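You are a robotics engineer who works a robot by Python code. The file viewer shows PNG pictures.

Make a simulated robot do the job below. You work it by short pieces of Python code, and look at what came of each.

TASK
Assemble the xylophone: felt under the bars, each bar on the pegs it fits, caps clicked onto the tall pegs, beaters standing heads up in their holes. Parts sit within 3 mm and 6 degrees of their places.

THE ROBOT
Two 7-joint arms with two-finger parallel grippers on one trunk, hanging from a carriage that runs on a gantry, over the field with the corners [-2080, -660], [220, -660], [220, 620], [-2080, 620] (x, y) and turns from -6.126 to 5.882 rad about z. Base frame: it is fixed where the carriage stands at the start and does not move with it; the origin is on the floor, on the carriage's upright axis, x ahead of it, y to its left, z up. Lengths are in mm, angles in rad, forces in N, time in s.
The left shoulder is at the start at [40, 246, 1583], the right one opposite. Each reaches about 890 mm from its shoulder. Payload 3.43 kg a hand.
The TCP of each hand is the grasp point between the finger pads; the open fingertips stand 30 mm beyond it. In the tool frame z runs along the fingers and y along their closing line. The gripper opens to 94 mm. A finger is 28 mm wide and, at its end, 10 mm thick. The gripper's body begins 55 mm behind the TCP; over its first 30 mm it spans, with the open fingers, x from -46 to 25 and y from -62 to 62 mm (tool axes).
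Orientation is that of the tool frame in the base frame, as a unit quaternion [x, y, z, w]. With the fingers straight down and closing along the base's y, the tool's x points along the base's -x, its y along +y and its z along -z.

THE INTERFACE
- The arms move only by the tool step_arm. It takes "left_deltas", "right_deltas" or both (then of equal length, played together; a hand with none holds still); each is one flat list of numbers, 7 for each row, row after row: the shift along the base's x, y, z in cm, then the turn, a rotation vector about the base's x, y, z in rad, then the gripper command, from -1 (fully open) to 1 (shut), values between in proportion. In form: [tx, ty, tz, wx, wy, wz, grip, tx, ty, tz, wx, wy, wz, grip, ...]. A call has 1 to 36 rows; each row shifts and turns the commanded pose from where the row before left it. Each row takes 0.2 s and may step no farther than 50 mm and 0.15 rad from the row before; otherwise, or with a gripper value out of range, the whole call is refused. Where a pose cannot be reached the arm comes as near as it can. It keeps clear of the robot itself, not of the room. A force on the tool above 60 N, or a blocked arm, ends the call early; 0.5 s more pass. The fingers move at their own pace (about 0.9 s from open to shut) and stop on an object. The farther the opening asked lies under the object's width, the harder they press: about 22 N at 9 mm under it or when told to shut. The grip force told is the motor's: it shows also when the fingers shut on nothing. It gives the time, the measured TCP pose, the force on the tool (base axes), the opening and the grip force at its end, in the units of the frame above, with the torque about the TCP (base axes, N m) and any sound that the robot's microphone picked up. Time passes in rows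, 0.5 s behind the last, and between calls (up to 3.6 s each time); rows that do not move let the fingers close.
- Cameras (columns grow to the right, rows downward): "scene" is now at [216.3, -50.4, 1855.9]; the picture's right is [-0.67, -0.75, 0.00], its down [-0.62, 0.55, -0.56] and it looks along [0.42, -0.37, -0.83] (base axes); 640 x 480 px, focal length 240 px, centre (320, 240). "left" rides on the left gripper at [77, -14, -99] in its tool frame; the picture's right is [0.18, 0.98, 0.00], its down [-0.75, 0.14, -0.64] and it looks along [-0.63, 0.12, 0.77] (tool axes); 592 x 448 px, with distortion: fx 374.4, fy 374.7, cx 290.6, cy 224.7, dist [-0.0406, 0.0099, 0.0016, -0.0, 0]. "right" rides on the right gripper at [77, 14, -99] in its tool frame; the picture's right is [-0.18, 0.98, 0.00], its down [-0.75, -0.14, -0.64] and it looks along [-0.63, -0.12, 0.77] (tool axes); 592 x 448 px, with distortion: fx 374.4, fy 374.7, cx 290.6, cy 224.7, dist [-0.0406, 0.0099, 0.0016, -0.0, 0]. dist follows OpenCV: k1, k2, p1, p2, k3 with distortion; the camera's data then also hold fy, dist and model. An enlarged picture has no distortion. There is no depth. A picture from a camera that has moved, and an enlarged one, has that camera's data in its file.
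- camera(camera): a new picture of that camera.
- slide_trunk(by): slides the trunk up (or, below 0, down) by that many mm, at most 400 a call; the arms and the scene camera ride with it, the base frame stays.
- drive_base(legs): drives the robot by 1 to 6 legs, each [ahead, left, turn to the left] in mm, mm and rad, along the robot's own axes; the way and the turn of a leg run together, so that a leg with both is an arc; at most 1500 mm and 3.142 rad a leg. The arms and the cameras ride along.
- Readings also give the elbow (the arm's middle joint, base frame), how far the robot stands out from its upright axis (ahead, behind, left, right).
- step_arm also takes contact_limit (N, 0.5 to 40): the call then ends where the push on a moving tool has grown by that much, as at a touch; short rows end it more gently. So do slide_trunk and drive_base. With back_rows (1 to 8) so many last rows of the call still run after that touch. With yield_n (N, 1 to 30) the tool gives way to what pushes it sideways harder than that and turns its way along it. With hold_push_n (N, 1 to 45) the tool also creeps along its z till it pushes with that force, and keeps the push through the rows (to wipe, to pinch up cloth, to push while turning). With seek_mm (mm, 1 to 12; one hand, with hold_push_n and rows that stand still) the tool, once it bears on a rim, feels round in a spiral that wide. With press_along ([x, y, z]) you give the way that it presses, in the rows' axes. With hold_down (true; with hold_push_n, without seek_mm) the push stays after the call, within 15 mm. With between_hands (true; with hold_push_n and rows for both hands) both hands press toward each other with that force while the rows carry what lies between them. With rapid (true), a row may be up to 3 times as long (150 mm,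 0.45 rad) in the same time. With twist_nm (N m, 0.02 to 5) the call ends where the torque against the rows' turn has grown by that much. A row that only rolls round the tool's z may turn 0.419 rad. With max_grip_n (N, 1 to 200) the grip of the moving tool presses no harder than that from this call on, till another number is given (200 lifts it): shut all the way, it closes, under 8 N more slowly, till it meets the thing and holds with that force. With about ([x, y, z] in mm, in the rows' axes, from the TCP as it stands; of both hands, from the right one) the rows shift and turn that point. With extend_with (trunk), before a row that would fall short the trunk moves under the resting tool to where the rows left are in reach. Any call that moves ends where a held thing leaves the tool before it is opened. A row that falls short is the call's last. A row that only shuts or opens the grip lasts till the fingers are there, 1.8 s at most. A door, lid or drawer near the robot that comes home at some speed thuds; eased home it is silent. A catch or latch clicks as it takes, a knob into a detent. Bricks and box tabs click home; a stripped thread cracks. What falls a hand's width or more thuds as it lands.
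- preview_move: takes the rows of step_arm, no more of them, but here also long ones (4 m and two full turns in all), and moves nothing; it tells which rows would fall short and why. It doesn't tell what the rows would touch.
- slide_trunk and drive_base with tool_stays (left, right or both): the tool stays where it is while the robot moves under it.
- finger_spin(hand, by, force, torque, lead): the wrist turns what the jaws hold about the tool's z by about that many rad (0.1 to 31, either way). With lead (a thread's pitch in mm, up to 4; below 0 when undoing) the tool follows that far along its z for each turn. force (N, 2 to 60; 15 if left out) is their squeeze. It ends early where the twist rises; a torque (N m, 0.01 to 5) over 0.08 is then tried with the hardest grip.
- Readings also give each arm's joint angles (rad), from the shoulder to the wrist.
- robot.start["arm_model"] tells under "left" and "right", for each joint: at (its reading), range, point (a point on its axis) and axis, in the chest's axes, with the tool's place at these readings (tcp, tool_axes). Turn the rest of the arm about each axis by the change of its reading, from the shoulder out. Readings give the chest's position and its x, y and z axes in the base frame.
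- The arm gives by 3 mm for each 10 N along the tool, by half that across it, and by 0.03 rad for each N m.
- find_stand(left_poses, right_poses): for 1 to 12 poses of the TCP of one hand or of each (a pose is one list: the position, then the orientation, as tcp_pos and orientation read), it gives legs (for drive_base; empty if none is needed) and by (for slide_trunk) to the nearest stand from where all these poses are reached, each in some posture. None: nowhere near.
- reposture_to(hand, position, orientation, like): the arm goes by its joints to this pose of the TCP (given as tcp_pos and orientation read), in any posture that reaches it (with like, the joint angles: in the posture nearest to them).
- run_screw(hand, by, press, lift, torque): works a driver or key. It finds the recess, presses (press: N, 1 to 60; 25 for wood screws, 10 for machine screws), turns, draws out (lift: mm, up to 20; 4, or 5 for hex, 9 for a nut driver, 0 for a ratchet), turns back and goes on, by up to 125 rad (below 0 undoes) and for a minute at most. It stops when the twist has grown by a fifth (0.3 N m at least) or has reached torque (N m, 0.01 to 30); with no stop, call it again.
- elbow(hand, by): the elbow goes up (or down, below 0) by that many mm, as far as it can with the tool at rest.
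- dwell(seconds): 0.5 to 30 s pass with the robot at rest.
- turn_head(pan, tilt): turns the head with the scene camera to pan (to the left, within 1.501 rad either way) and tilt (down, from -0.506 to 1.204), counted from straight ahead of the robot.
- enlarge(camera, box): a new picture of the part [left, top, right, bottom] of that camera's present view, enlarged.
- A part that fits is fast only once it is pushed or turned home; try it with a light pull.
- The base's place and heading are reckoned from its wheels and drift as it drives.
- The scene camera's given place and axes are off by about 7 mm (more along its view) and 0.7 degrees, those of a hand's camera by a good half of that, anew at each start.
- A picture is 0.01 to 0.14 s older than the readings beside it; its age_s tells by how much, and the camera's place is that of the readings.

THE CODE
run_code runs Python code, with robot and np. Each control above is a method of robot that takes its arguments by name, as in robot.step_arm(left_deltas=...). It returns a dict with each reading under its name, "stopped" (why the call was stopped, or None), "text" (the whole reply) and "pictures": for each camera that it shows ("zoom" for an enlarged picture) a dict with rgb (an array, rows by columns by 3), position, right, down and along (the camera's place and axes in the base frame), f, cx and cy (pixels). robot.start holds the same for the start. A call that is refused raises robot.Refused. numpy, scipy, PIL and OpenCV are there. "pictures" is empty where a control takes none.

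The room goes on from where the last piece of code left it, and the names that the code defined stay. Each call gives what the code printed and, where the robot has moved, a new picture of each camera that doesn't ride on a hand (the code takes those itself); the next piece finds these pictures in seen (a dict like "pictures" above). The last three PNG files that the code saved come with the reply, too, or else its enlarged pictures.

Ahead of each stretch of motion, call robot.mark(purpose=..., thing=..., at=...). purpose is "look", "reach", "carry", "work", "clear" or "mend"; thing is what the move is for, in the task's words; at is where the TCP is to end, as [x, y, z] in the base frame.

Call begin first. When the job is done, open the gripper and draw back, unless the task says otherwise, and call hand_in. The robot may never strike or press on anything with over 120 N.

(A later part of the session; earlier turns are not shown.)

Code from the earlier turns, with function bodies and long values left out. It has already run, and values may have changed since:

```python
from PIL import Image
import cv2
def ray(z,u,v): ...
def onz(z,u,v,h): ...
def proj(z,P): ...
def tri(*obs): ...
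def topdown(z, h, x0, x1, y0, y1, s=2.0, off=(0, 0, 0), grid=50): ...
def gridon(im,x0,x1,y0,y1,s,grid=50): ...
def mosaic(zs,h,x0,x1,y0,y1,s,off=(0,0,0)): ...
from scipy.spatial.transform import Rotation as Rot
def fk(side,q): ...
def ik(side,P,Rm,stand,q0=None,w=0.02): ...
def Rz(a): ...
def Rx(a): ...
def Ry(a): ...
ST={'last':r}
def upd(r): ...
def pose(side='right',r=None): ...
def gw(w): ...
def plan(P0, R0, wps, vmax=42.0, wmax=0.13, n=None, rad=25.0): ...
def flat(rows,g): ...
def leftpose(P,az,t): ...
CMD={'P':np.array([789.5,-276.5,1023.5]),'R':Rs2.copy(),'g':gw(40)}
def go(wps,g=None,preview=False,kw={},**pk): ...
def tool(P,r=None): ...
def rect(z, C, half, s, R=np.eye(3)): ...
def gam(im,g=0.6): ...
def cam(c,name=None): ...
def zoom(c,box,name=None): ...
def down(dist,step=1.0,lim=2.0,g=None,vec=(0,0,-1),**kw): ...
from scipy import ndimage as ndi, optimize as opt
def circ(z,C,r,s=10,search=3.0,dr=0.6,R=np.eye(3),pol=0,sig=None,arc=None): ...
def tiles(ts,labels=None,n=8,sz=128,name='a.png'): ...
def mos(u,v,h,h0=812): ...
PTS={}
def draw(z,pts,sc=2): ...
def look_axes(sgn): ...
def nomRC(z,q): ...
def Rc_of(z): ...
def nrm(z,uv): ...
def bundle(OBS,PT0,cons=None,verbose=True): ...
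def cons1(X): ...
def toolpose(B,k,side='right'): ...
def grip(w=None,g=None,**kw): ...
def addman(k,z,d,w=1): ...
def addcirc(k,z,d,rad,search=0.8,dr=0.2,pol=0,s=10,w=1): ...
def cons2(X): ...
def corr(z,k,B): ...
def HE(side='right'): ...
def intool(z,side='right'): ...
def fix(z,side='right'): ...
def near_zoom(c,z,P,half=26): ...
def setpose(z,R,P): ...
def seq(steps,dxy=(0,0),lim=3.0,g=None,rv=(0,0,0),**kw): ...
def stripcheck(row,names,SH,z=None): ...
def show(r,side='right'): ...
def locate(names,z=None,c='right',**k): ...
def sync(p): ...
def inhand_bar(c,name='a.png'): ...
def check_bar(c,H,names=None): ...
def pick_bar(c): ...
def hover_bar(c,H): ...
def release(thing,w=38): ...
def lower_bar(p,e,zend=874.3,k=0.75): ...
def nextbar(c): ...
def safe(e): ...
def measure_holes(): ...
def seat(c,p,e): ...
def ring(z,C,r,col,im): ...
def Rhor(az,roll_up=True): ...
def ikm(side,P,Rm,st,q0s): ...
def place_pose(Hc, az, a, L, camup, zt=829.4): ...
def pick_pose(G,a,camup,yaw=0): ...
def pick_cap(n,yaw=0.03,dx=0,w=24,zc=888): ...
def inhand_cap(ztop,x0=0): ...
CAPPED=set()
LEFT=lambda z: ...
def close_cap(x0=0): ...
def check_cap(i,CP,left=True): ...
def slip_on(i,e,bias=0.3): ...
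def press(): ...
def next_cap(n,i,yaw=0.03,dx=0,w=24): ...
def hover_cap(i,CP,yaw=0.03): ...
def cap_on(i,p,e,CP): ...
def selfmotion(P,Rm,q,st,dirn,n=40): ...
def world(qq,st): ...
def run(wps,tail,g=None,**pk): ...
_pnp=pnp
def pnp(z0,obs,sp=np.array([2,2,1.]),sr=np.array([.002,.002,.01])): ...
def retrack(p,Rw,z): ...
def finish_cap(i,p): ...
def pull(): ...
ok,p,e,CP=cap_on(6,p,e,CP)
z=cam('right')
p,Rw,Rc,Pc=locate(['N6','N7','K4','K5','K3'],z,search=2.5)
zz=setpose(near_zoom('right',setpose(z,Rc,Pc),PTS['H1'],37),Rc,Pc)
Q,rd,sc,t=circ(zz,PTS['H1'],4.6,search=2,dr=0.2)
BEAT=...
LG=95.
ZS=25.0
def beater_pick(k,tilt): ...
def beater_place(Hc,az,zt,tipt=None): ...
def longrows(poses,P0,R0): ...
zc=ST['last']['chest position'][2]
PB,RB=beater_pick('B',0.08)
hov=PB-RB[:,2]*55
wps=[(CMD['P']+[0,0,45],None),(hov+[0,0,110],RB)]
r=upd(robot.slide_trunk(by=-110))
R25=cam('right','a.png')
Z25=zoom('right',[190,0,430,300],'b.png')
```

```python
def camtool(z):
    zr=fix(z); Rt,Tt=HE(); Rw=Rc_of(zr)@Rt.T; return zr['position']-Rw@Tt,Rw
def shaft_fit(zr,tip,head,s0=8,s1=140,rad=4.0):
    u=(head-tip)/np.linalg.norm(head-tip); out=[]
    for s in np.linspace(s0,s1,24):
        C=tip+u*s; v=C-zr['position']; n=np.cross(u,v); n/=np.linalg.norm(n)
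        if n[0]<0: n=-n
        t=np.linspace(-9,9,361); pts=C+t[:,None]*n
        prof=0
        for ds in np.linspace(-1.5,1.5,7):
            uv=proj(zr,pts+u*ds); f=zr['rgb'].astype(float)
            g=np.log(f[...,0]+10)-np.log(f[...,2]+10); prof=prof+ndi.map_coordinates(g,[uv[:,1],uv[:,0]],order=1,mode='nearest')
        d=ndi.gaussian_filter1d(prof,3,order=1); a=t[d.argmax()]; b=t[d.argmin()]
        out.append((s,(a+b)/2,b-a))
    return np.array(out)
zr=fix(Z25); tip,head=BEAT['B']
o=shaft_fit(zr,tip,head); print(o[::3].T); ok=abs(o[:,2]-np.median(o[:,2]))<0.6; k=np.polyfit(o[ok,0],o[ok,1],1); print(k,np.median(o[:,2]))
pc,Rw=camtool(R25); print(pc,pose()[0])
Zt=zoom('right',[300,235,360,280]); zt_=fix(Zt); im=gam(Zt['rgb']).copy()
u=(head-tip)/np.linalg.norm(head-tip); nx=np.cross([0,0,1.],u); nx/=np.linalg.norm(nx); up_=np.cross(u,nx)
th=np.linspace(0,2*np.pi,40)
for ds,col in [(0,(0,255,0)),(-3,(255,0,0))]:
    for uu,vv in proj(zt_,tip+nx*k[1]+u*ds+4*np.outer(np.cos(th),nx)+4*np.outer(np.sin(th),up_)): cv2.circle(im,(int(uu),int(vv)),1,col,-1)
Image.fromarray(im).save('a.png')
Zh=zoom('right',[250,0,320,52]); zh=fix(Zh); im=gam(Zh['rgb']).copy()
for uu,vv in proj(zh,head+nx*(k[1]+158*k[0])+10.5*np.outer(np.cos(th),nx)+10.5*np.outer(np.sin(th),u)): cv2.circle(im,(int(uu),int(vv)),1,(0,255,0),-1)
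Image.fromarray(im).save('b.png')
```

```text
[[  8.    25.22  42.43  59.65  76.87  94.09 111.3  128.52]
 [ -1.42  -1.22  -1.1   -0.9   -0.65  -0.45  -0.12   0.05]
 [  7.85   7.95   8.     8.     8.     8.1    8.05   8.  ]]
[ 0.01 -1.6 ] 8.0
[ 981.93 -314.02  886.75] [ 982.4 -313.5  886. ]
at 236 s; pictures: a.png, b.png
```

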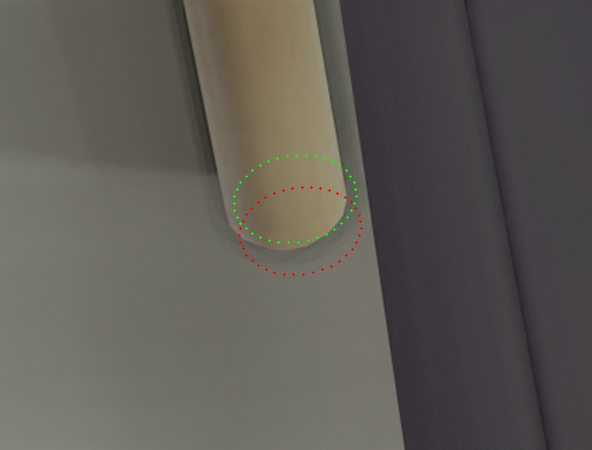

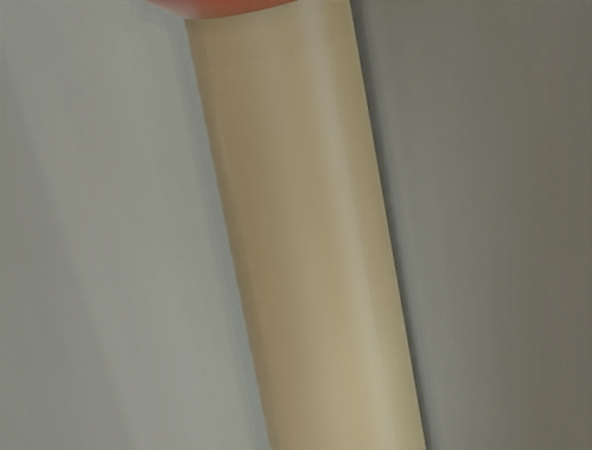

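```python
BEAT['B']=(tip+nx*k[1]-u*0.7, head+nx*(k[1]+158*k[0]))
ZS=25.7
PB,RB2=beater_pick('B',0.075); print(PB)
CMD['P']=(pc+pose()[0])/2
run([(PB+[0,0,3],RB2)],[5,3],g=gw(18),vmax=25)
z=cam('right'); pc,Rw=camtool(z); pa=(pc+pose()[0]+CMD['P'])/3; print(pa-PB)
dz=pa[2]-PB[2]
r=seq([dz*.5,dz*.3,dz*.2],(0,0),2.5)
Z26=zoom('right',[190,0,430,300],'b.png'); pc,Rw=camtool(Z26); pa=(pc+pose()[0])/2; print('tip in tool',(BEAT['B'][0]-pa)@Rw,'head',(BEAT['B'][1]-pa)@Rw)
r=grip(g=1.0)
Z27=zoom('right',[190,0,430,300],'a.png')
```

```text
[ 982.3  -312.21  832.42]
t 237.3 right [ 981.3 -313.   837.2] rv [-0.0851, -0.0291, 1.6335] w 18.1 gf 0.1 F [0.5, -0.4, -0.5] T [0.02, -0.03, -0.03] chest z 1344.5
   q [1.056, 0.773, -1.573, 0.243, -1.045, 0.209, 0.079] [698.7, -255.7, 1214.4]
[-0.57 -0.4   4.08]
t 238.9 right [ 982.4 -310.5  831.9] rv [-0.0851, -0.0291, 1.6335] w 18.1 gf 0.1 F [-0.2, -0.1, 0.6] T [0.03, 0.02, -0.01] chest z 1344.5
  > stopped in row 3 (right hand): the force on the tool changed by as much as was asked; the commanded pose now lies on the row's line, as far along as the tool got
tip in tool [-93.71  -0.01  26.47] head [65.32 -0.21 26.41]
t 239.7 right [ 982.4 -310.4  831.9] rv [-0.0851, -0.0291, 1.6335] w 6.3 gf 22.0 F [0.5, 0.0, 0.3] T [0.02, 0.02, -0.02] chest z 1344.5
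at 240 s; pictures: scene, b.png, a.png
```

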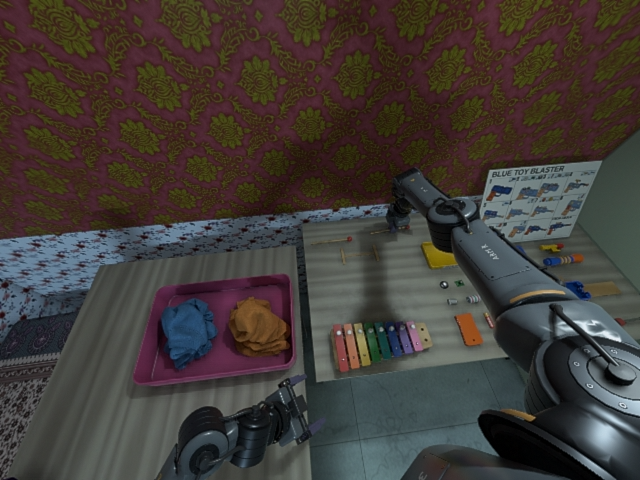

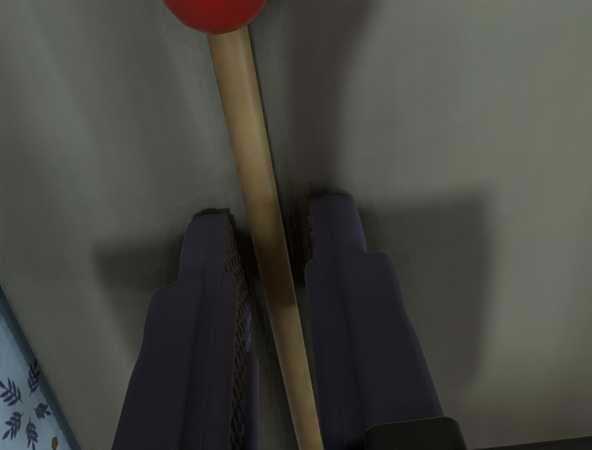

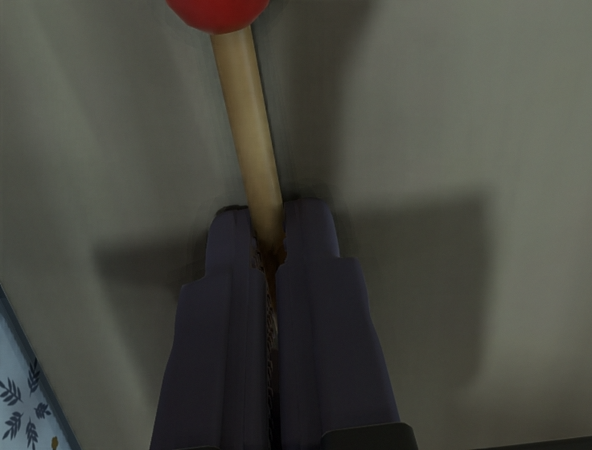

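```python
TIP=np.array([-93.7,0,26.4])
AZ=0.55
P1,Rh=beater_place(PTS['H1'],AZ,837,TIP)
robot.mark(purpose='carry',thing='beater',at=(P1-[0,0,30]).tolist())
r=upd(robot.slide_trunk(by=155)); show(r)
Z28=zoom('right',[190,0,430,300],'a.png')
CMD['P']=pose()[0].copy()
rows=plan(CMD['P'],CMD['R'],[(P1+[0,0,45],Rh),(P1+[0,0,8],None)],rad=20)
print(len(rows),robot.preview_move(right_deltas=flat(np.vstack([rows,[0,0,-4,0,0,0]]),1))['text'])
P_,R_=CMD['P'].copy(),CMD['R'].copy()
for i,row in enumerate(rows):
    P_=P_+row[:3]*10; R_=Rot.from_rotvec(row[3:]).as_matrix()@R_
    if i%2==0: print(P_.round(),'tip',(P_+R_@TIP).round(),'cam',(P_+R_@[77,14,-99]).round(),'wrist',(P_+R_@[0,0,-190]).round())
```

```text
t 242.2 right [ 980.7 -311.4  985.3] rv [-0.0851, -0.0291, 1.6335] w 6.3 gf 22.2 F [0.3, 0.5, 0.6] T [-0.01, 0.01, -0.03] chest z 1499.3
21 every row is in reach
[ 970. -311.  985.] tip [ 965. -219.  953.] cam [ 953. -384. 1087.] wrist [ 949. -301. 1174.]
[ 925. -310.  984.] tip [ 910. -223.  942.] cam [ 902. -376. 1089.] wrist [ 870. -289. 1165.]
[ 879. -309.  983.] tip [ 859. -229.  930.] cam [ 849. -370. 1089.] wrist [ 793. -283. 1150.]
[ 834. -307.  982.] tip [ 810. -237.  919.] cam [ 796. -364. 1088.] wrist [ 717. -284. 1130.]
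[ 788. -306.  981.] tip [ 765. -246.  908.] cam [ 742. -360. 1086.] wrist [ 646. -291. 1107.]
[ 742. -305.  980.] tip [ 723. -255.  899.] cam [ 688. -357. 1081.] wrist [ 581. -304. 1080.]
[ 697. -304.  979.] tip [ 684. -264.  891.] cam [ 635. -356. 1076.] wrist [ 523. -322. 1053.]
[ 651. -302.  978.] tip [ 647. -273.  885.] cam [ 583. -357. 1069.] wrist [ 472. -344. 1026.]
[ 605. -301.  977.] tip [ 613. -280.  882.] cam [ 532. -359. 1062.] wrist [ 429. -368. 1001.]
[ 560. -300.  974.] tip [ 580. -285.  880.] cam [ 483. -362. 1052.] wrist [ 395. -394.  978.]
[ 550. -300.  939.] tip [ 573. -286.  845.] cam [ 473. -363. 1016.] wrist [ 388. -399.  939.]
at 242 s; pictures: scene, a.png
```

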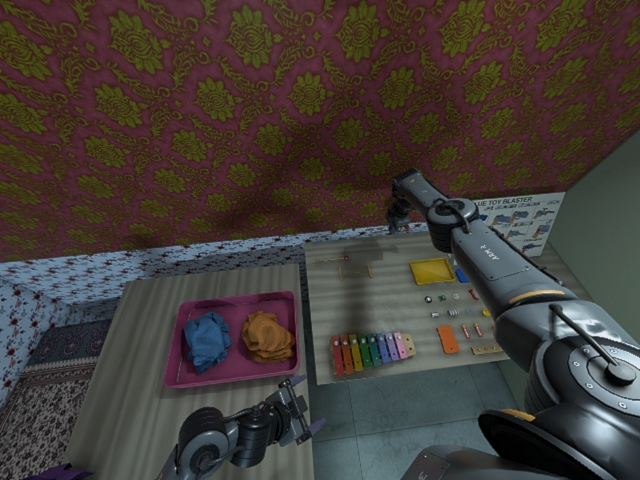

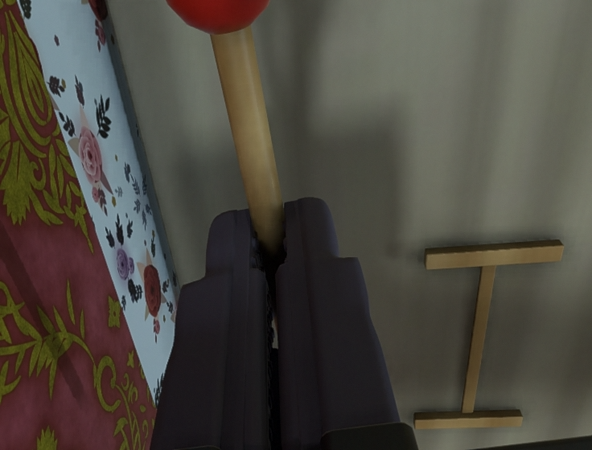

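```python
run([(P1+[0,0,45],Rh),(P1,None)],[4,2],rad=20)
L30=cam('left'); zl=fix(L30,'left')
uv=proj(zl,PTS['H1']+[0,0,30])[0]; print(uv)
ZL30=zoom('left',[uv[0]-70,uv[1]-55,uv[0]+70,uv[1]+51],'a.png')
ZS30=zoom('scene',[375,315,435,360],'b.png')
Z30=zoom('right',[190,0,430,300],'c.png')
```

```text
t 247.2 right [ 548.3 -298.8  931.1] rv [1.9097, 0.5364, -1.9153] w 6.3 gf 22.0 F [0.2, 0.5, 0.6] T [-0.01, -0.01, -0.04] chest z 1500.4
   q [-0.675, 0.407, -0.499, 0.997, 1.323, 0.86, -1.925] [309.3, -410.9, 1234.4]
[262.42 170.24]
at 247 s; pictures: scene, a.png, b.png, c.png
```

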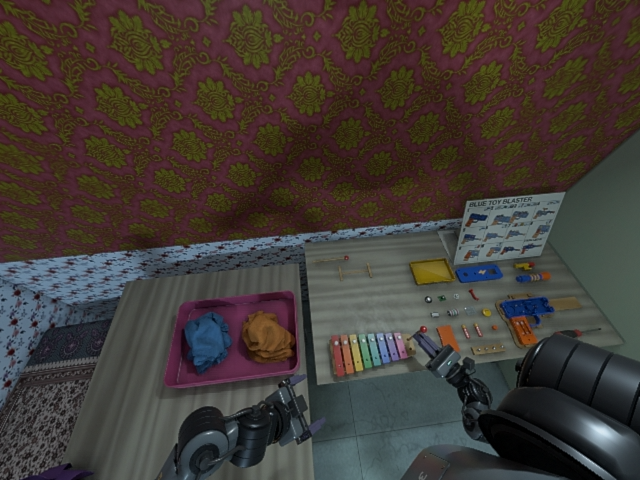

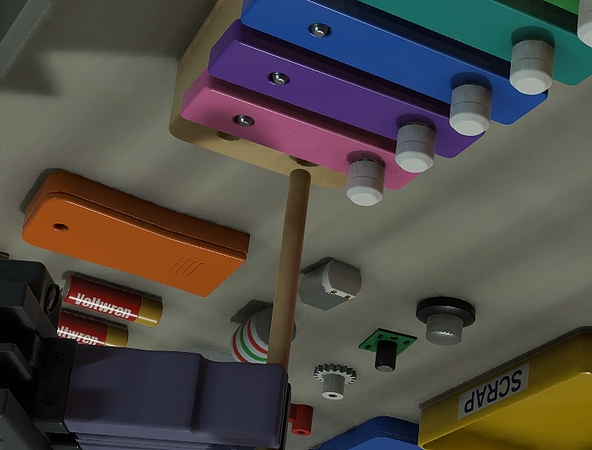

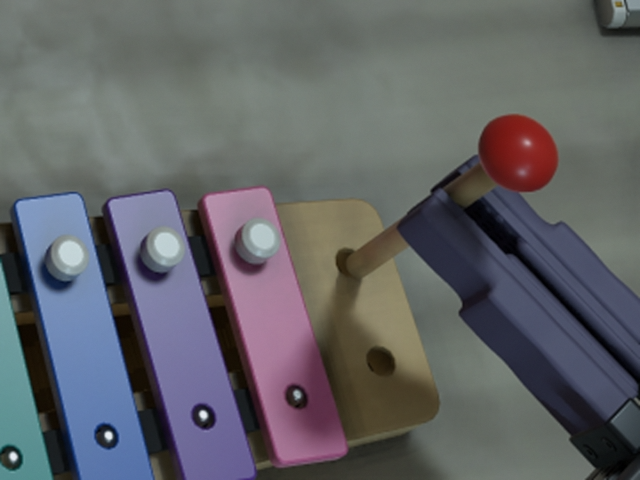

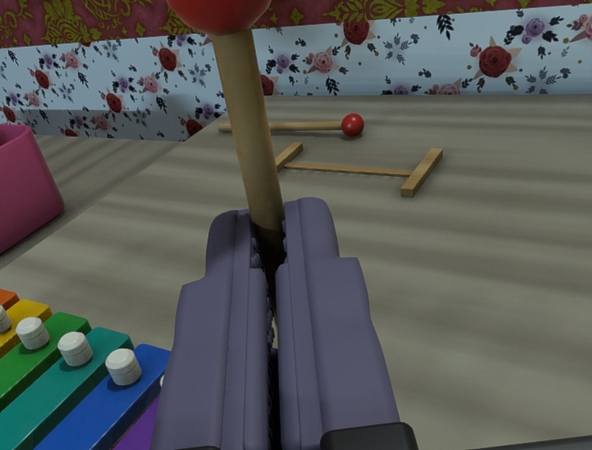

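```python
def reg(z0,clicks,sp,sr,rads=None):
    R,P,x,res=_pnp(z0,[(nrm(z0,uv),PTS[n],0.3) for n,uv in clicks.items()],sp,sr)
    for it in range(2):
        obs=[];ts=[]
        for n in clicks:
            rad,dr={'K':(4.65,.1),'H':(4.6,.1),'N':(1.5,.1)}[n[0]]
            if n[0]=='N': obs.append((nrm(z0,clicks[n]),PTS[n],0.4)); continue
            zz=setpose(z0,R,P); Q,rd,sc,t=circ(zz,PTS[n],rad,search=0.8,dr=dr); v=(Q-P)@R; obs.append((v/np.linalg.norm(v),PTS[n],0.2))
        R,P,x,res=_pnp(z0,obs,sp,sr)
    print('reg',x,res); return R,P
RS,PS=reg(ZS30,dict(K7=(259,238),K6=(164,246),K5=(67,255),N7=(297,398),N6=(205,416),N5=(108,437),N4=(13,459),H0=(381,360)),7,0.012)
RLc,PLc=reg(fix(ZL30,'left'),dict(K7=(365,197),K6=(414,162),K5=(470,125),K4=(531,83),N7=(243,122),N6=(279,80),N5=(319,31)),2,0.003)
zs=setpose(ZS30,RS,PS); zl=setpose(ZL30,RLc,PLc)
T,err=tri((zs,359,266),(zl,300,176)); print('tip',T,err,T-PTS['H1'])
pa=(camtool(Z30)[0]+pose()[0])/2; print('by hand',pa+camtool(Z30)[1]@TIP-PTS['H1'],camtool(Z30)[1][:,0]*1000)
def overlay(T,U,names=('a.png','b.png'),hole='H1'):
    for c,(R,P),name in zip(('left','scene'),((RLc,PLc),(RS,PS)),names):
        base=setpose(L30 if c=='left' else seen['scene'],R,P)
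        z=setpose(near_zoom(c,base,PTS[hole]+[0,0,12],26 if c=='left' else 14),R,P); im=gam(z['rgb'],.7).copy()
        ring(z,PTS[hole],4.6,(255,0,0),im); ring(z,T,4,(0,255,0),im); ring(z,T+U*25,4,(0,255,0),im); ring(z,PTS['K7'],4.65,(255,0,0),im)
        Image.fromarray(im).save(name)
overlay(T,np.array([0,0,1.]))
```

```text
reg [ 2.55  7.21  2.15  1.49  5.24 13.91] [0.07 0.05 0.15 1.16 0.37 0.3  0.19 0.17]
reg [ 0.87 -2.01 -0.18  0.14  1.82  0.42] [0.24 0.11 0.05 0.05 0.86 0.64 1.07]
tip [ 570.91 -286.62  835.57] [0.3, 0.3] [-1.89 -0.88  6.17]
by hand [-1.62  0.17  8.27] [  3.77   0.1  999.99]
at 247 s; pictures: a.png, b.png
```

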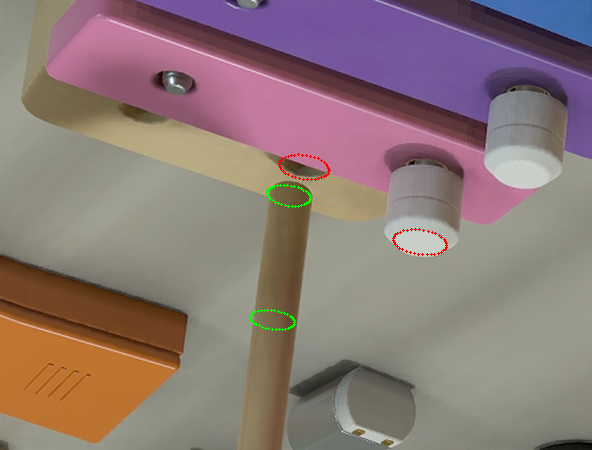

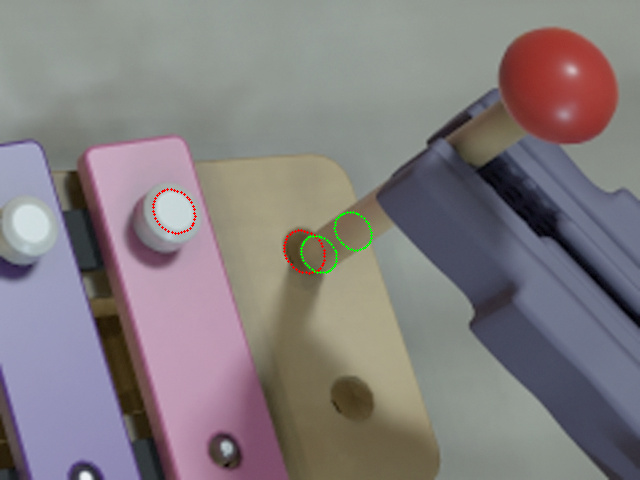

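```python
robot.mark(purpose='carry',thing='beater',at=(CMD['P']+[1.8,.5,-28]).tolist())
z_start=pose()[0][2]
r=seq([0.3,1.6,1.5,1.2,1,1,1,1.5,2,2,2,2,2]+[1.3]*12,(1.8,0.55),3.0)
print('went down',z_start-pose()[0][2])
def looks():
    for c,(R,P),name in zip(('left','scene'),((RLc,PLc),(RS,PS)),('a.png','b.png')):
        base=setpose(L30 if c=='left' else ZS30,R,P)
        z=zoom('left',[uv[0]-50,uv[1]-48,uv[0]+50,uv[1]+28]) if c=='left' else zoom('scene',[385,312,445,357])
        Image.fromarray(gam(z['rgb'],.75)).save(name)
    return zoom('right',[190,0,430,300],'c.png')
Z31=looks()
```

```text
t 252.5 right [ 551.9 -299.   903.4] rv [1.9069, 0.5364, -1.9181] w 6.3 gf 22.4 F [0.5, 0.8, 0.8] T [0.05, -0.02, 0.02] chest z 1500.7
  > stopped in row 24 (right hand): the force on the tool changed by as much as was asked; the commanded pose now lies on the row's line, as far along as the tool got
went down 27.700000000000045
at 252 s; pictures: scene, a.png, b.png, c.png
```

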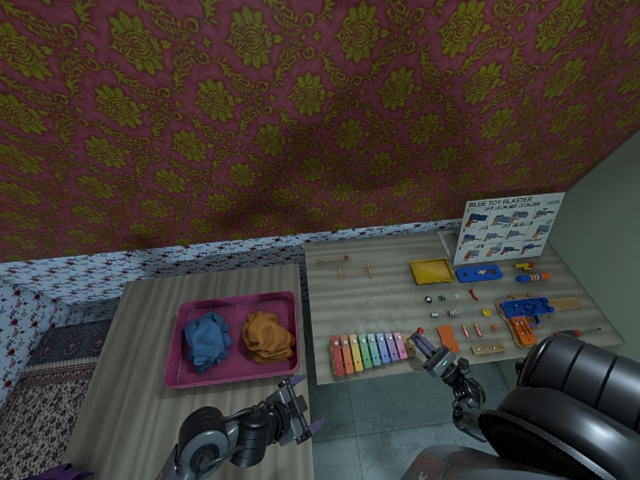

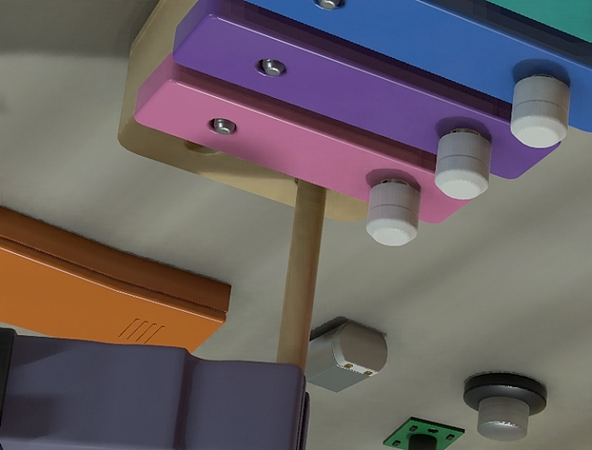

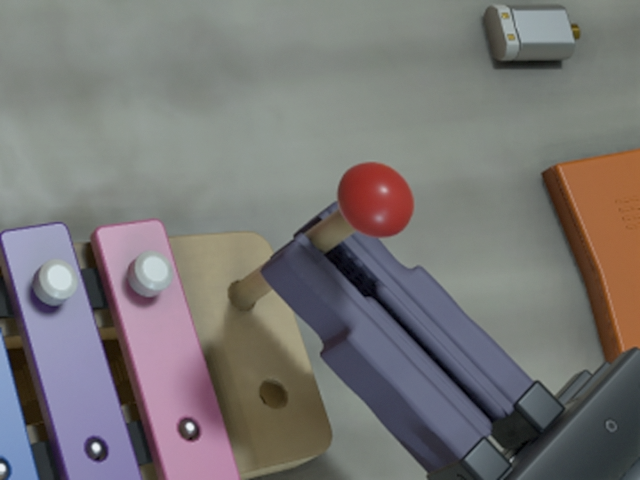

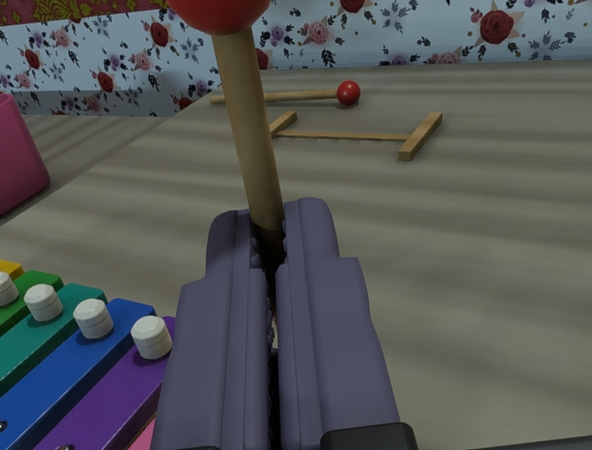

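```python
CMD['P']=pose()[0].copy(); zin1=CMD['P'][2]
back=CMD['P']-Rh[:,2]*32
robot.mark(purpose='clear',thing='beater',at=back.tolist())
ZS=25.2
PA,RA=beater_pick('A',0.03); hov=PA-RA[:,2]*50+[0,0,155]
wps=[(back,None),(np.r_[back[:2],1045],None),(hov,RA)]
rows=plan(CMD['P'],CMD['R'],wps,rad=14)
Z_=[(PA+[0,0,155],RA)]
pv=robot.preview_move(right_deltas=flat(np.vstack([rows,longrows(Z_,hov,RA)]),gw(24)))['text']; print(len(rows),pv,hov)
r=grip(w=26)
Z32=looks()
```

```text
24 every row is in reach [ 952.65  -58.68 1036.96]
t 253.2 right [ 551.  -298.8  902.3] rv [1.9115, 0.5341, -1.92] w 26.6 gf 0.0 F [-0.9, -0.1, -0.1] T [-0.02, 0.03, 0.03] chest z 1500.8
at 253 s; pictures: scene, a.png, b.png, c.png
```

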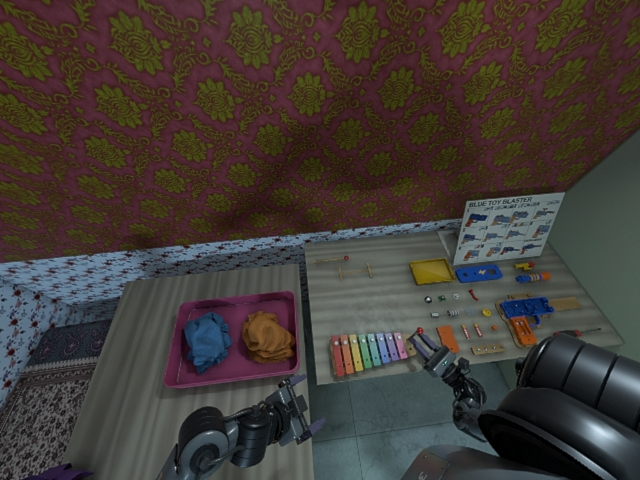

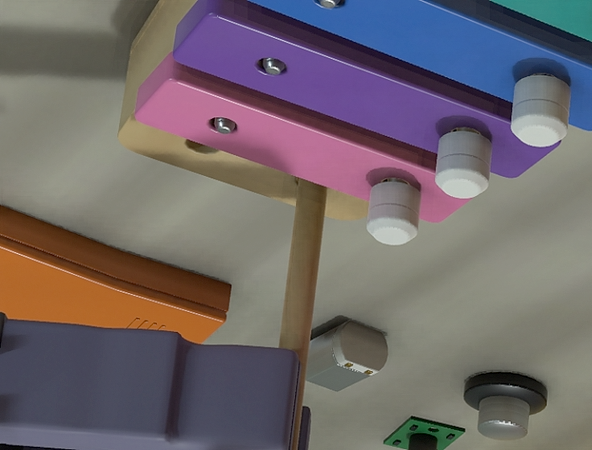

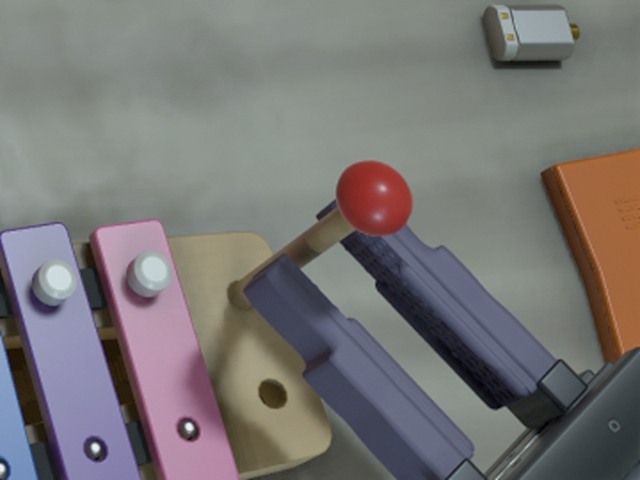

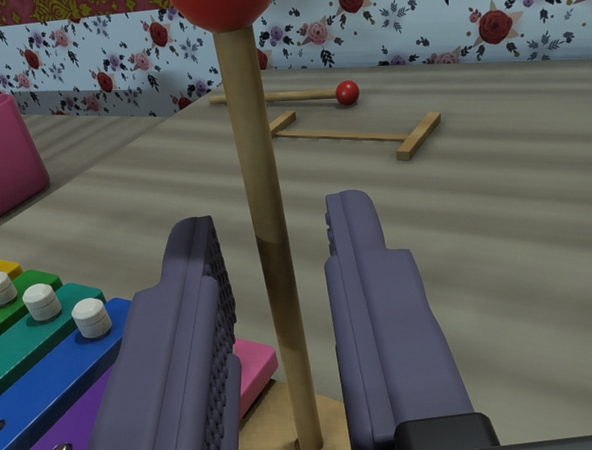

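```python
robot.mark(purpose='reach',thing='second beater',at=PA.tolist())
r=go(wps,g=gw(24),rad=14); print(r['right_joint angles'],r['right_elbow'])
assert not r['stopped'] and 'out of reach' not in r['text']
r=upd(robot.slide_trunk(by=-155)); show(r); CMD['P']=CMD['P']-[0,0,155]
R35=cam('right','c.png'); Z35=zoom('right',[190,0,430,300])
zr=fix(Z35); tip,head=BEAT['A']
o=shaft_fit(zr,tip,head); ok=abs(o[:,2]-np.median(o[:,2]))<0.6; k=np.polyfit(o[ok,0],o[ok,1],1); print(k*[100,1],np.median(o[:,2]),ok.sum())
pc,Rw=camtool(R35); print(pc,pose()[0],CMD['P'])
tv=proj(fix(R35),tip)[0]; Zt=zoom('right',[tv[0]-30,tv[1]-22,tv[0]+30,tv[1]+23]); zt_=fix(Zt); im=gam(Zt['rgb']).copy()
u=(head-tip)/np.linalg.norm(head-tip); nx=np.cross([0,0,1.],u); nx/=np.linalg.norm(nx); up_=np.cross(u,nx)
for ds,col in [(0,(0,255,0)),(-3,(255,0,0))]:
    for uu,vv in proj(zt_,tip+nx*k[1]+u*ds+4*np.outer(np.cos(th),nx)+4*np.outer(np.sin(th),up_)): cv2.circle(im,(int(uu),int(vv)),1,col,-1)
Image.fromarray(im).save('a.png')
```

```text
t 258.5 right [ 953.3  -58.9 1036.6] rv [-0.0512, 0.0111, 1.5747] w 24.3 gf 0.0 F [0.4, -0.3, 0.3] T [0.02, 0.04, -0.03] chest z 1500.4
   cmd [ 952.65  -58.68 1036.96] [-0.0555, 0.0082, 1.5755] 24 rows
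[0.658, 0.164, 0.145, 0.899, 0.693, -1.562, -1.885] [612.4, -129.6, 1254.3]
t 260.9 right [953.6 -59.9 881.8] rv [-0.0511, 0.0089, 1.5761] w 24.3 gf 0.0 F [0.7, 1.0, 0.3] T [0.03, 0.02, 0.03] chest z 1344.6
[0.03 0.27] 8.05 19
[953.67 -60.02 882.96] [953.6 -59.9 881.8] [952.65 -58.68 881.96]
at 261 s; pictures: scene, c.png, a.png
```

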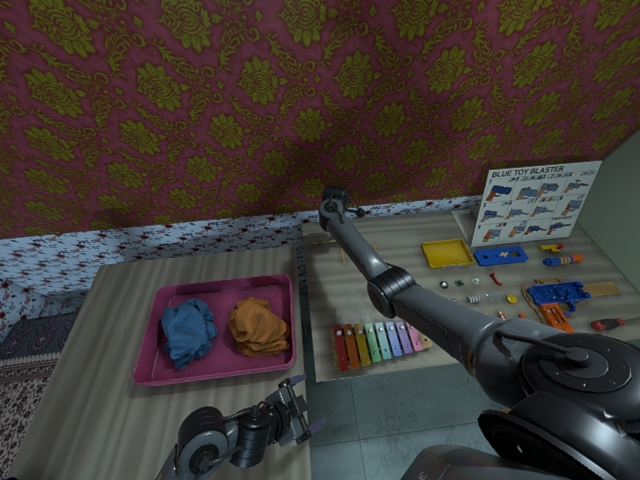

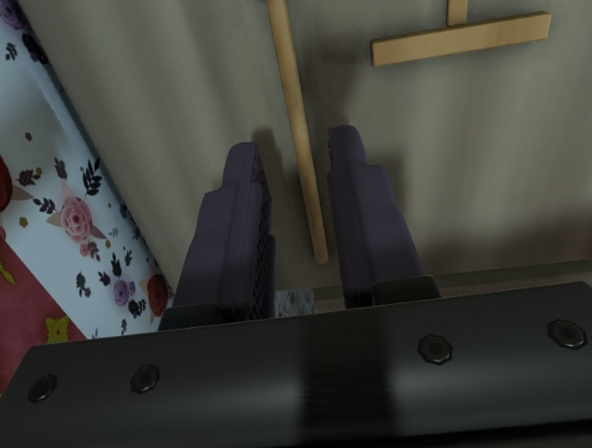

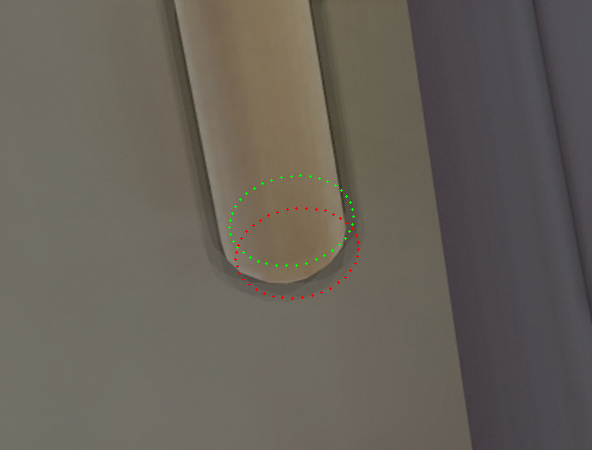

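```python
BEAT['A']=(tip+nx*k[1]-u*1.6, head+nx*(k[1]+158*k[0]))
ZS=25.3
PA,RA2=beater_pick('A',0.03); print(PA)
CMD['P']=(pc+pose()[0]+CMD['P'])/3
run([(PA+[0,0,3],RA2)],[5,3],g=gw(18),vmax=25)
z=cam('right'); pc,Rw=camtool(z); pa=(pc+pose()[0]+CMD['P'])/3; print(pa-PA)
dz=pa[2]-PA[2]
r=seq([dz*.5,dz*.3,dz*.2],(0,0),2.5)
Z36=zoom('right',[190,0,430,300],'b.png'); pc,Rw=camtool(Z36); pa=(pc+pose()[0])/2; TIP=(BEAT['A'][0]-pa)@Rw; print('tip in tool',TIP,'head',(BEAT['A'][1]-pa)@Rw)
r=grip(g=1.0); assert 5<r['right_gripper_width']<8.5
TIP=np.array([TIP[0]-1.5,0,TIP[2]])
P0h,Rh=beater_place(PTS['H0']+[0.3,0.3,0],AZ,836,TIP)
robot.mark(purpose='carry',thing='second beater',at=(P0h-[0,0,28]).tolist())
r=upd(robot.slide_trunk(by=155)); show(r)
Z37=zoom('right',[190,0,430,300],'a.png')
CMD['P']=pose()[0].copy()
wps=[(P0h+[-15,95,52],Rh),(P0h+[-5,4,40],None),(P0h+[0,0,6],None)]
rows=plan(CMD['P'],CMD['R'],wps,rad=20)
print(len(rows),robot.preview_move(right_deltas=flat(np.vstack([rows,[0,0,-3.6,0,0,0],np.r_[-Rh[:,2]*3.5,0,0,0]]),1))['text'])
body=np.array([[x,y,z] for x in (-50,-12,25) for y in (-70,-35,0,35,70) for z in (-55,-90,-130,-190)]+[[x,y,z] for x in (-14,14) for y in (-18,18) for z in (-30,0,30)]+[[77+a,14+b,-99+c] for a in(-25,25) for b in (-25,25) for c in (-25,25)]+[TIP+[s,0,0] for s in range(0,161,20)])
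P_,R_=CMD['P'].copy(),CMD['R'].copy(); cl=[]
for row in rows:
    P_=P_+row[:3]*10; R_=Rot.from_rotvec(row[3:]).as_matrix()@R_; W=P_+body@R_.T
    cl.append(np.linalg.norm(np.c_[W[:,:2]-PTS['H1'][:2],np.maximum(0,W[:,2]-966)],axis=1).min().round())
print(np.array(cl))
```

```text
[954.45 -59.1  832.06]
t 262.4 right [955.1 -59.  833.8] rv [-0.0512, 0.0111, 1.5747] w 18.2 gf 0.1 F [0.2, 0.9, 0.5] T [0.01, 0.02, 0.0] chest z 1344.6
   q [0.696, 0.136, 0.251, 0.719, 0.585, -1.381, -1.834] [615.3, -121.9, 1108.3]
[0.57 0.02 2.18]
t 263.2 right [954.6 -59.4 831.6] rv [-0.0512, 0.0111, 1.5747] w 18.2 gf 0.1 F [-0.7, 0.0, 1.0] T [-0.01, 0.0, 0.01] chest z 1344.6
tip in tool [-95.09   0.26  25.68] head [64.14  0.02 25.43]
t 264.0 right [955.5 -58.2 831.7] rv [-0.0512, 0.0111, 1.5747] w 6.3 gf 22.2 F [0.2, 0.5, 0.0] T [0.03, 0.01, -0.03] chest z 1344.6
t 266.5 right [955.3 -59.  985.4] rv [-0.0512, 0.0111, 1.5747] w 6.3 gf 22.0 F [-0.4, 0.2, 0.2] T [0.0, 0.0, -0.02] chest z 1499.7
23 every row is in reach
[366. 338. 310. 283. 256. 228. 201. 175. 150. 126. 104.  84.  67.  54.  42.  39.  45.  58.  73.  53.  25.  23.  23.]
at 266 s; pictures: scene, b.png, a.png
```

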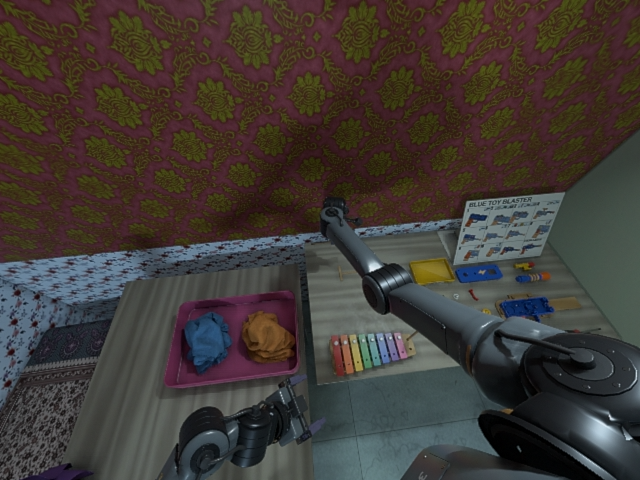

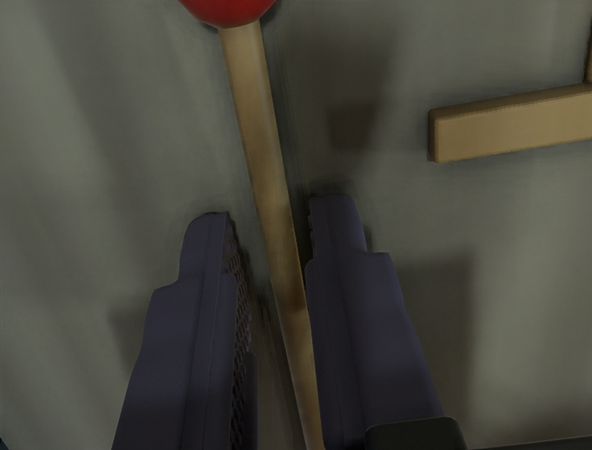

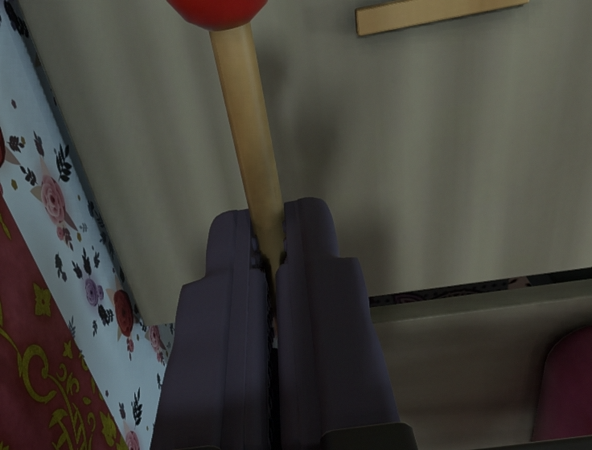

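```python
run([(P0h+[-15,120,55],Rh),(P0h+[-6,4,40],None),(P0h,None)],[4,2],rad=20)
L40=cam('left'); uv=proj(fix(L40,'left'),PTS['H1']+[0,0,30])[0]
ZL40=zoom('left',[uv[0]-70,uv[1]-55,uv[0]+70,uv[1]+51],'a.png')
ZS40=zoom('scene',[375,315,435,360],'b.png')
Z40=zoom('right',[130,0,490,330],'c.png')
```

```text
t 271.9 right [ 519.9 -299.6  933.2] rv [1.9151, 0.5379, -1.9207] w 6.3 gf 21.4 F [-1.0, 0.1, -0.2] T [-0.01, 0.03, 0.03] chest z 1499.8
   q [-0.764, 0.33, -0.347, 1.068, 1.182, 0.997, -2.037] [276.7, -407.0, 1248.0]
at 272 s; pictures: scene, a.png, b.png, c.png
```

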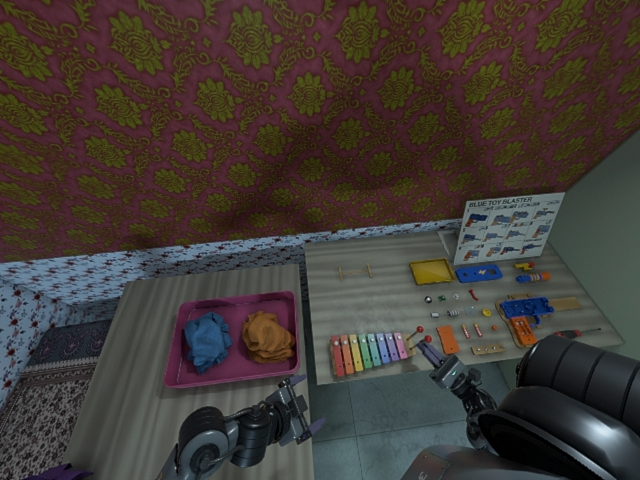

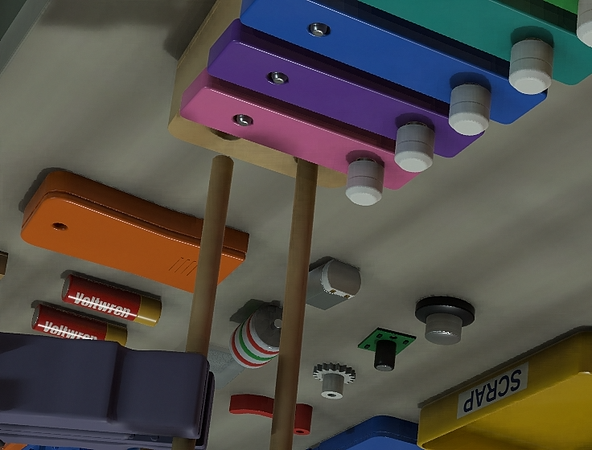

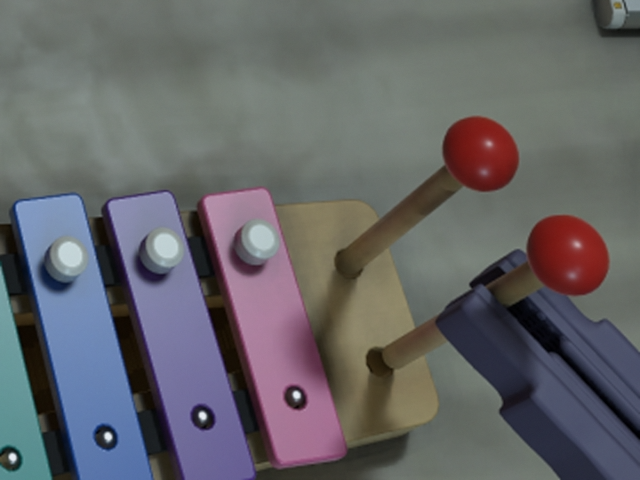

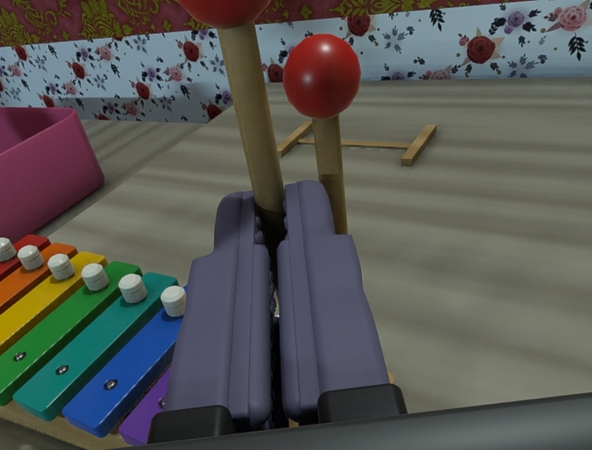

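```python
RS,PS=reg(ZS40,dict(K7=(258,238),K6=(163,247),K5=(66,256),N7=(296,399),N6=(204,417),N5=(107,438),N4=(12,460)),7,0.012)
RLc,PLc=reg(fix(ZL40,'left'),dict(K7=(364,197),K6=(413,162),K5=(469,125),K4=(530,83),N7=(242,122),N6=(278,80),N5=(318,31)),2,0.003)
zs=setpose(ZS40,RS,PS); zl=setpose(ZL40,RLc,PLc)
T,err=tri((zs,395,356),(zl,223,161)); print('tip',T,err,T-PTS['H0'])
pa=(camtool(Z40)[0]+pose()[0])/2; print('by hand',pa+camtool(Z40)[1]@TIP-PTS['H0'],camtool(Z40)[1][:,0]*1000)
print('hole seen',onz(zs,380,360.5,829.4)-PTS['H0'])
L30=L40; overlay(T,np.array([0,0,1.]),hole='H0')
```

```text
reg [-0.37  5.13  0.58  2.69  1.95 15.75] [0.11 0.02 0.19 1.09 0.28 0.3  0.15]
reg [ 1.07 -2.13 -0.22  0.2   1.6   0.58] [0.23 0.11 0.05 0.06 0.75 0.52 0.96]
tip [ 541.48 -288.48  839.23] [0.0, 0.0] [ 0.34 -1.97  9.83]
by hand [ 1.1  -0.01  7.71] [  5.15  -5.91 999.97]
hole seen [ 0.84 -0.06  0.  ]
at 272 s; pictures: a.png, b.png
```

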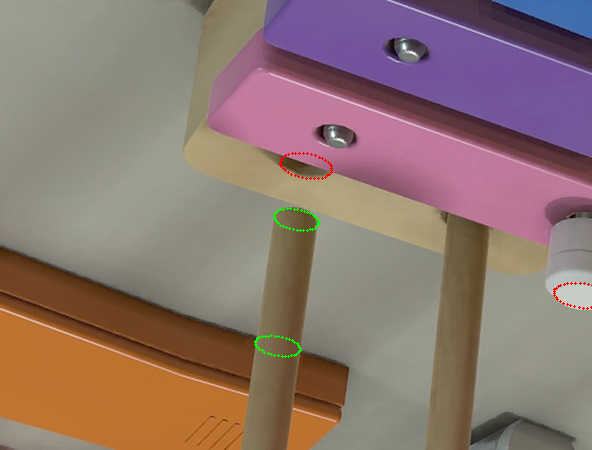

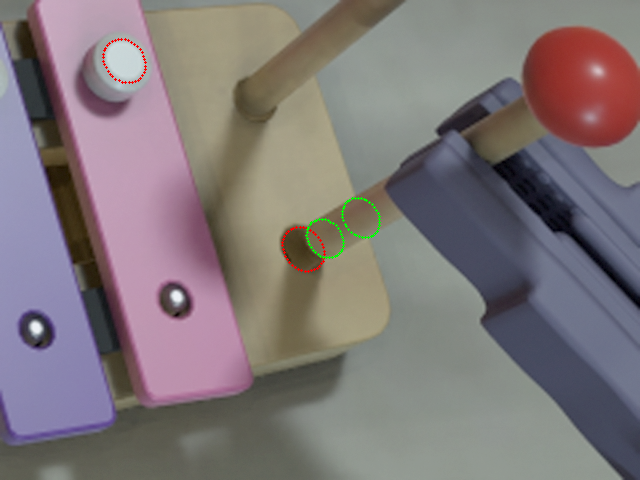

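```python
z=cam('right'); p,Rw,Rc,Pc=locate(['K2','K3','K4','N3','N4','N5'],z,search=2.5)
print('by right cam',p+Rw@np.array([-95,0,TIP[2]])-PTS['H0'],Rw[:,0]*1000)
zz=intool(zoom('right',[240,20,340,150]))
for x in (20,30,40,48):
    C=np.array([x,0,TIP[2]]); t=np.linspace(-8,8,321); uv_=proj(zz,C+t[:,None]*[0,1,0]); f=zz['rgb'].astype(float); g=np.log(f[...,0]+10)-np.log(f[...,2]+10)
    d=ndi.gaussian_filter1d(ndi.map_coordinates(g,[uv_[:,1],uv_[:,0]],order=1),3,order=1); print(x,(t[d.argmax()]+t[d.argmin()])/2,t[d.argmin()]-t[d.argmax()])
```

```text
pnp [-0.71  0.18 -1.11 -0.8   1.75 -0.99] res {'K2': 0.14, 'K3': 0.19, 'K4': 0.16, 'N3': 0.09, 'N4': 0.03, 'N5': 0.04}
by right cam [ 1.04 -0.87  8.51] [  6.9   -5.11 999.96]
20 -0.09999999999999964 8.0
30 -0.12499999999999911 7.950000000000001
40 -0.09999999999999964 8.0
48 -0.12499999999999911 7.950000000000001
at 272 s; pictures: c.png
```

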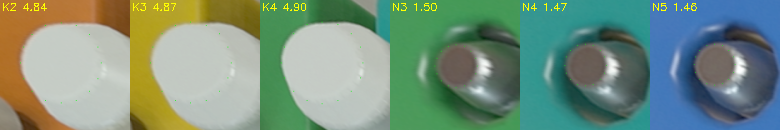

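```python
z_start=pose()[0][2]
r=seq([1,2.5,2.5,1.7,1.2,1,1,1.5,2,2,2,2,2,2,2,1.6]+[1.2]*7,(-0.3,1.0),3.0)
print('went down',z_start-pose()[0][2])
ZS30=ZS40; Z41=looks()
```

```text
t 276.9 right [ 520.8 -298.1  901.6] rv [1.9121, 0.5399, -1.9177] w 6.3 gf 22.1 F [0.9, -0.2, 0.1] T [0.03, -0.04, 0.0] chest z 1499.7
  > stopped in row 22 (right hand): the force on the tool changed by as much as was asked; the commanded pose now lies on the row's line, as far along as the tool got
went down 31.600000000000023
at 277 s; pictures: scene, a.png, b.png, c.png
```

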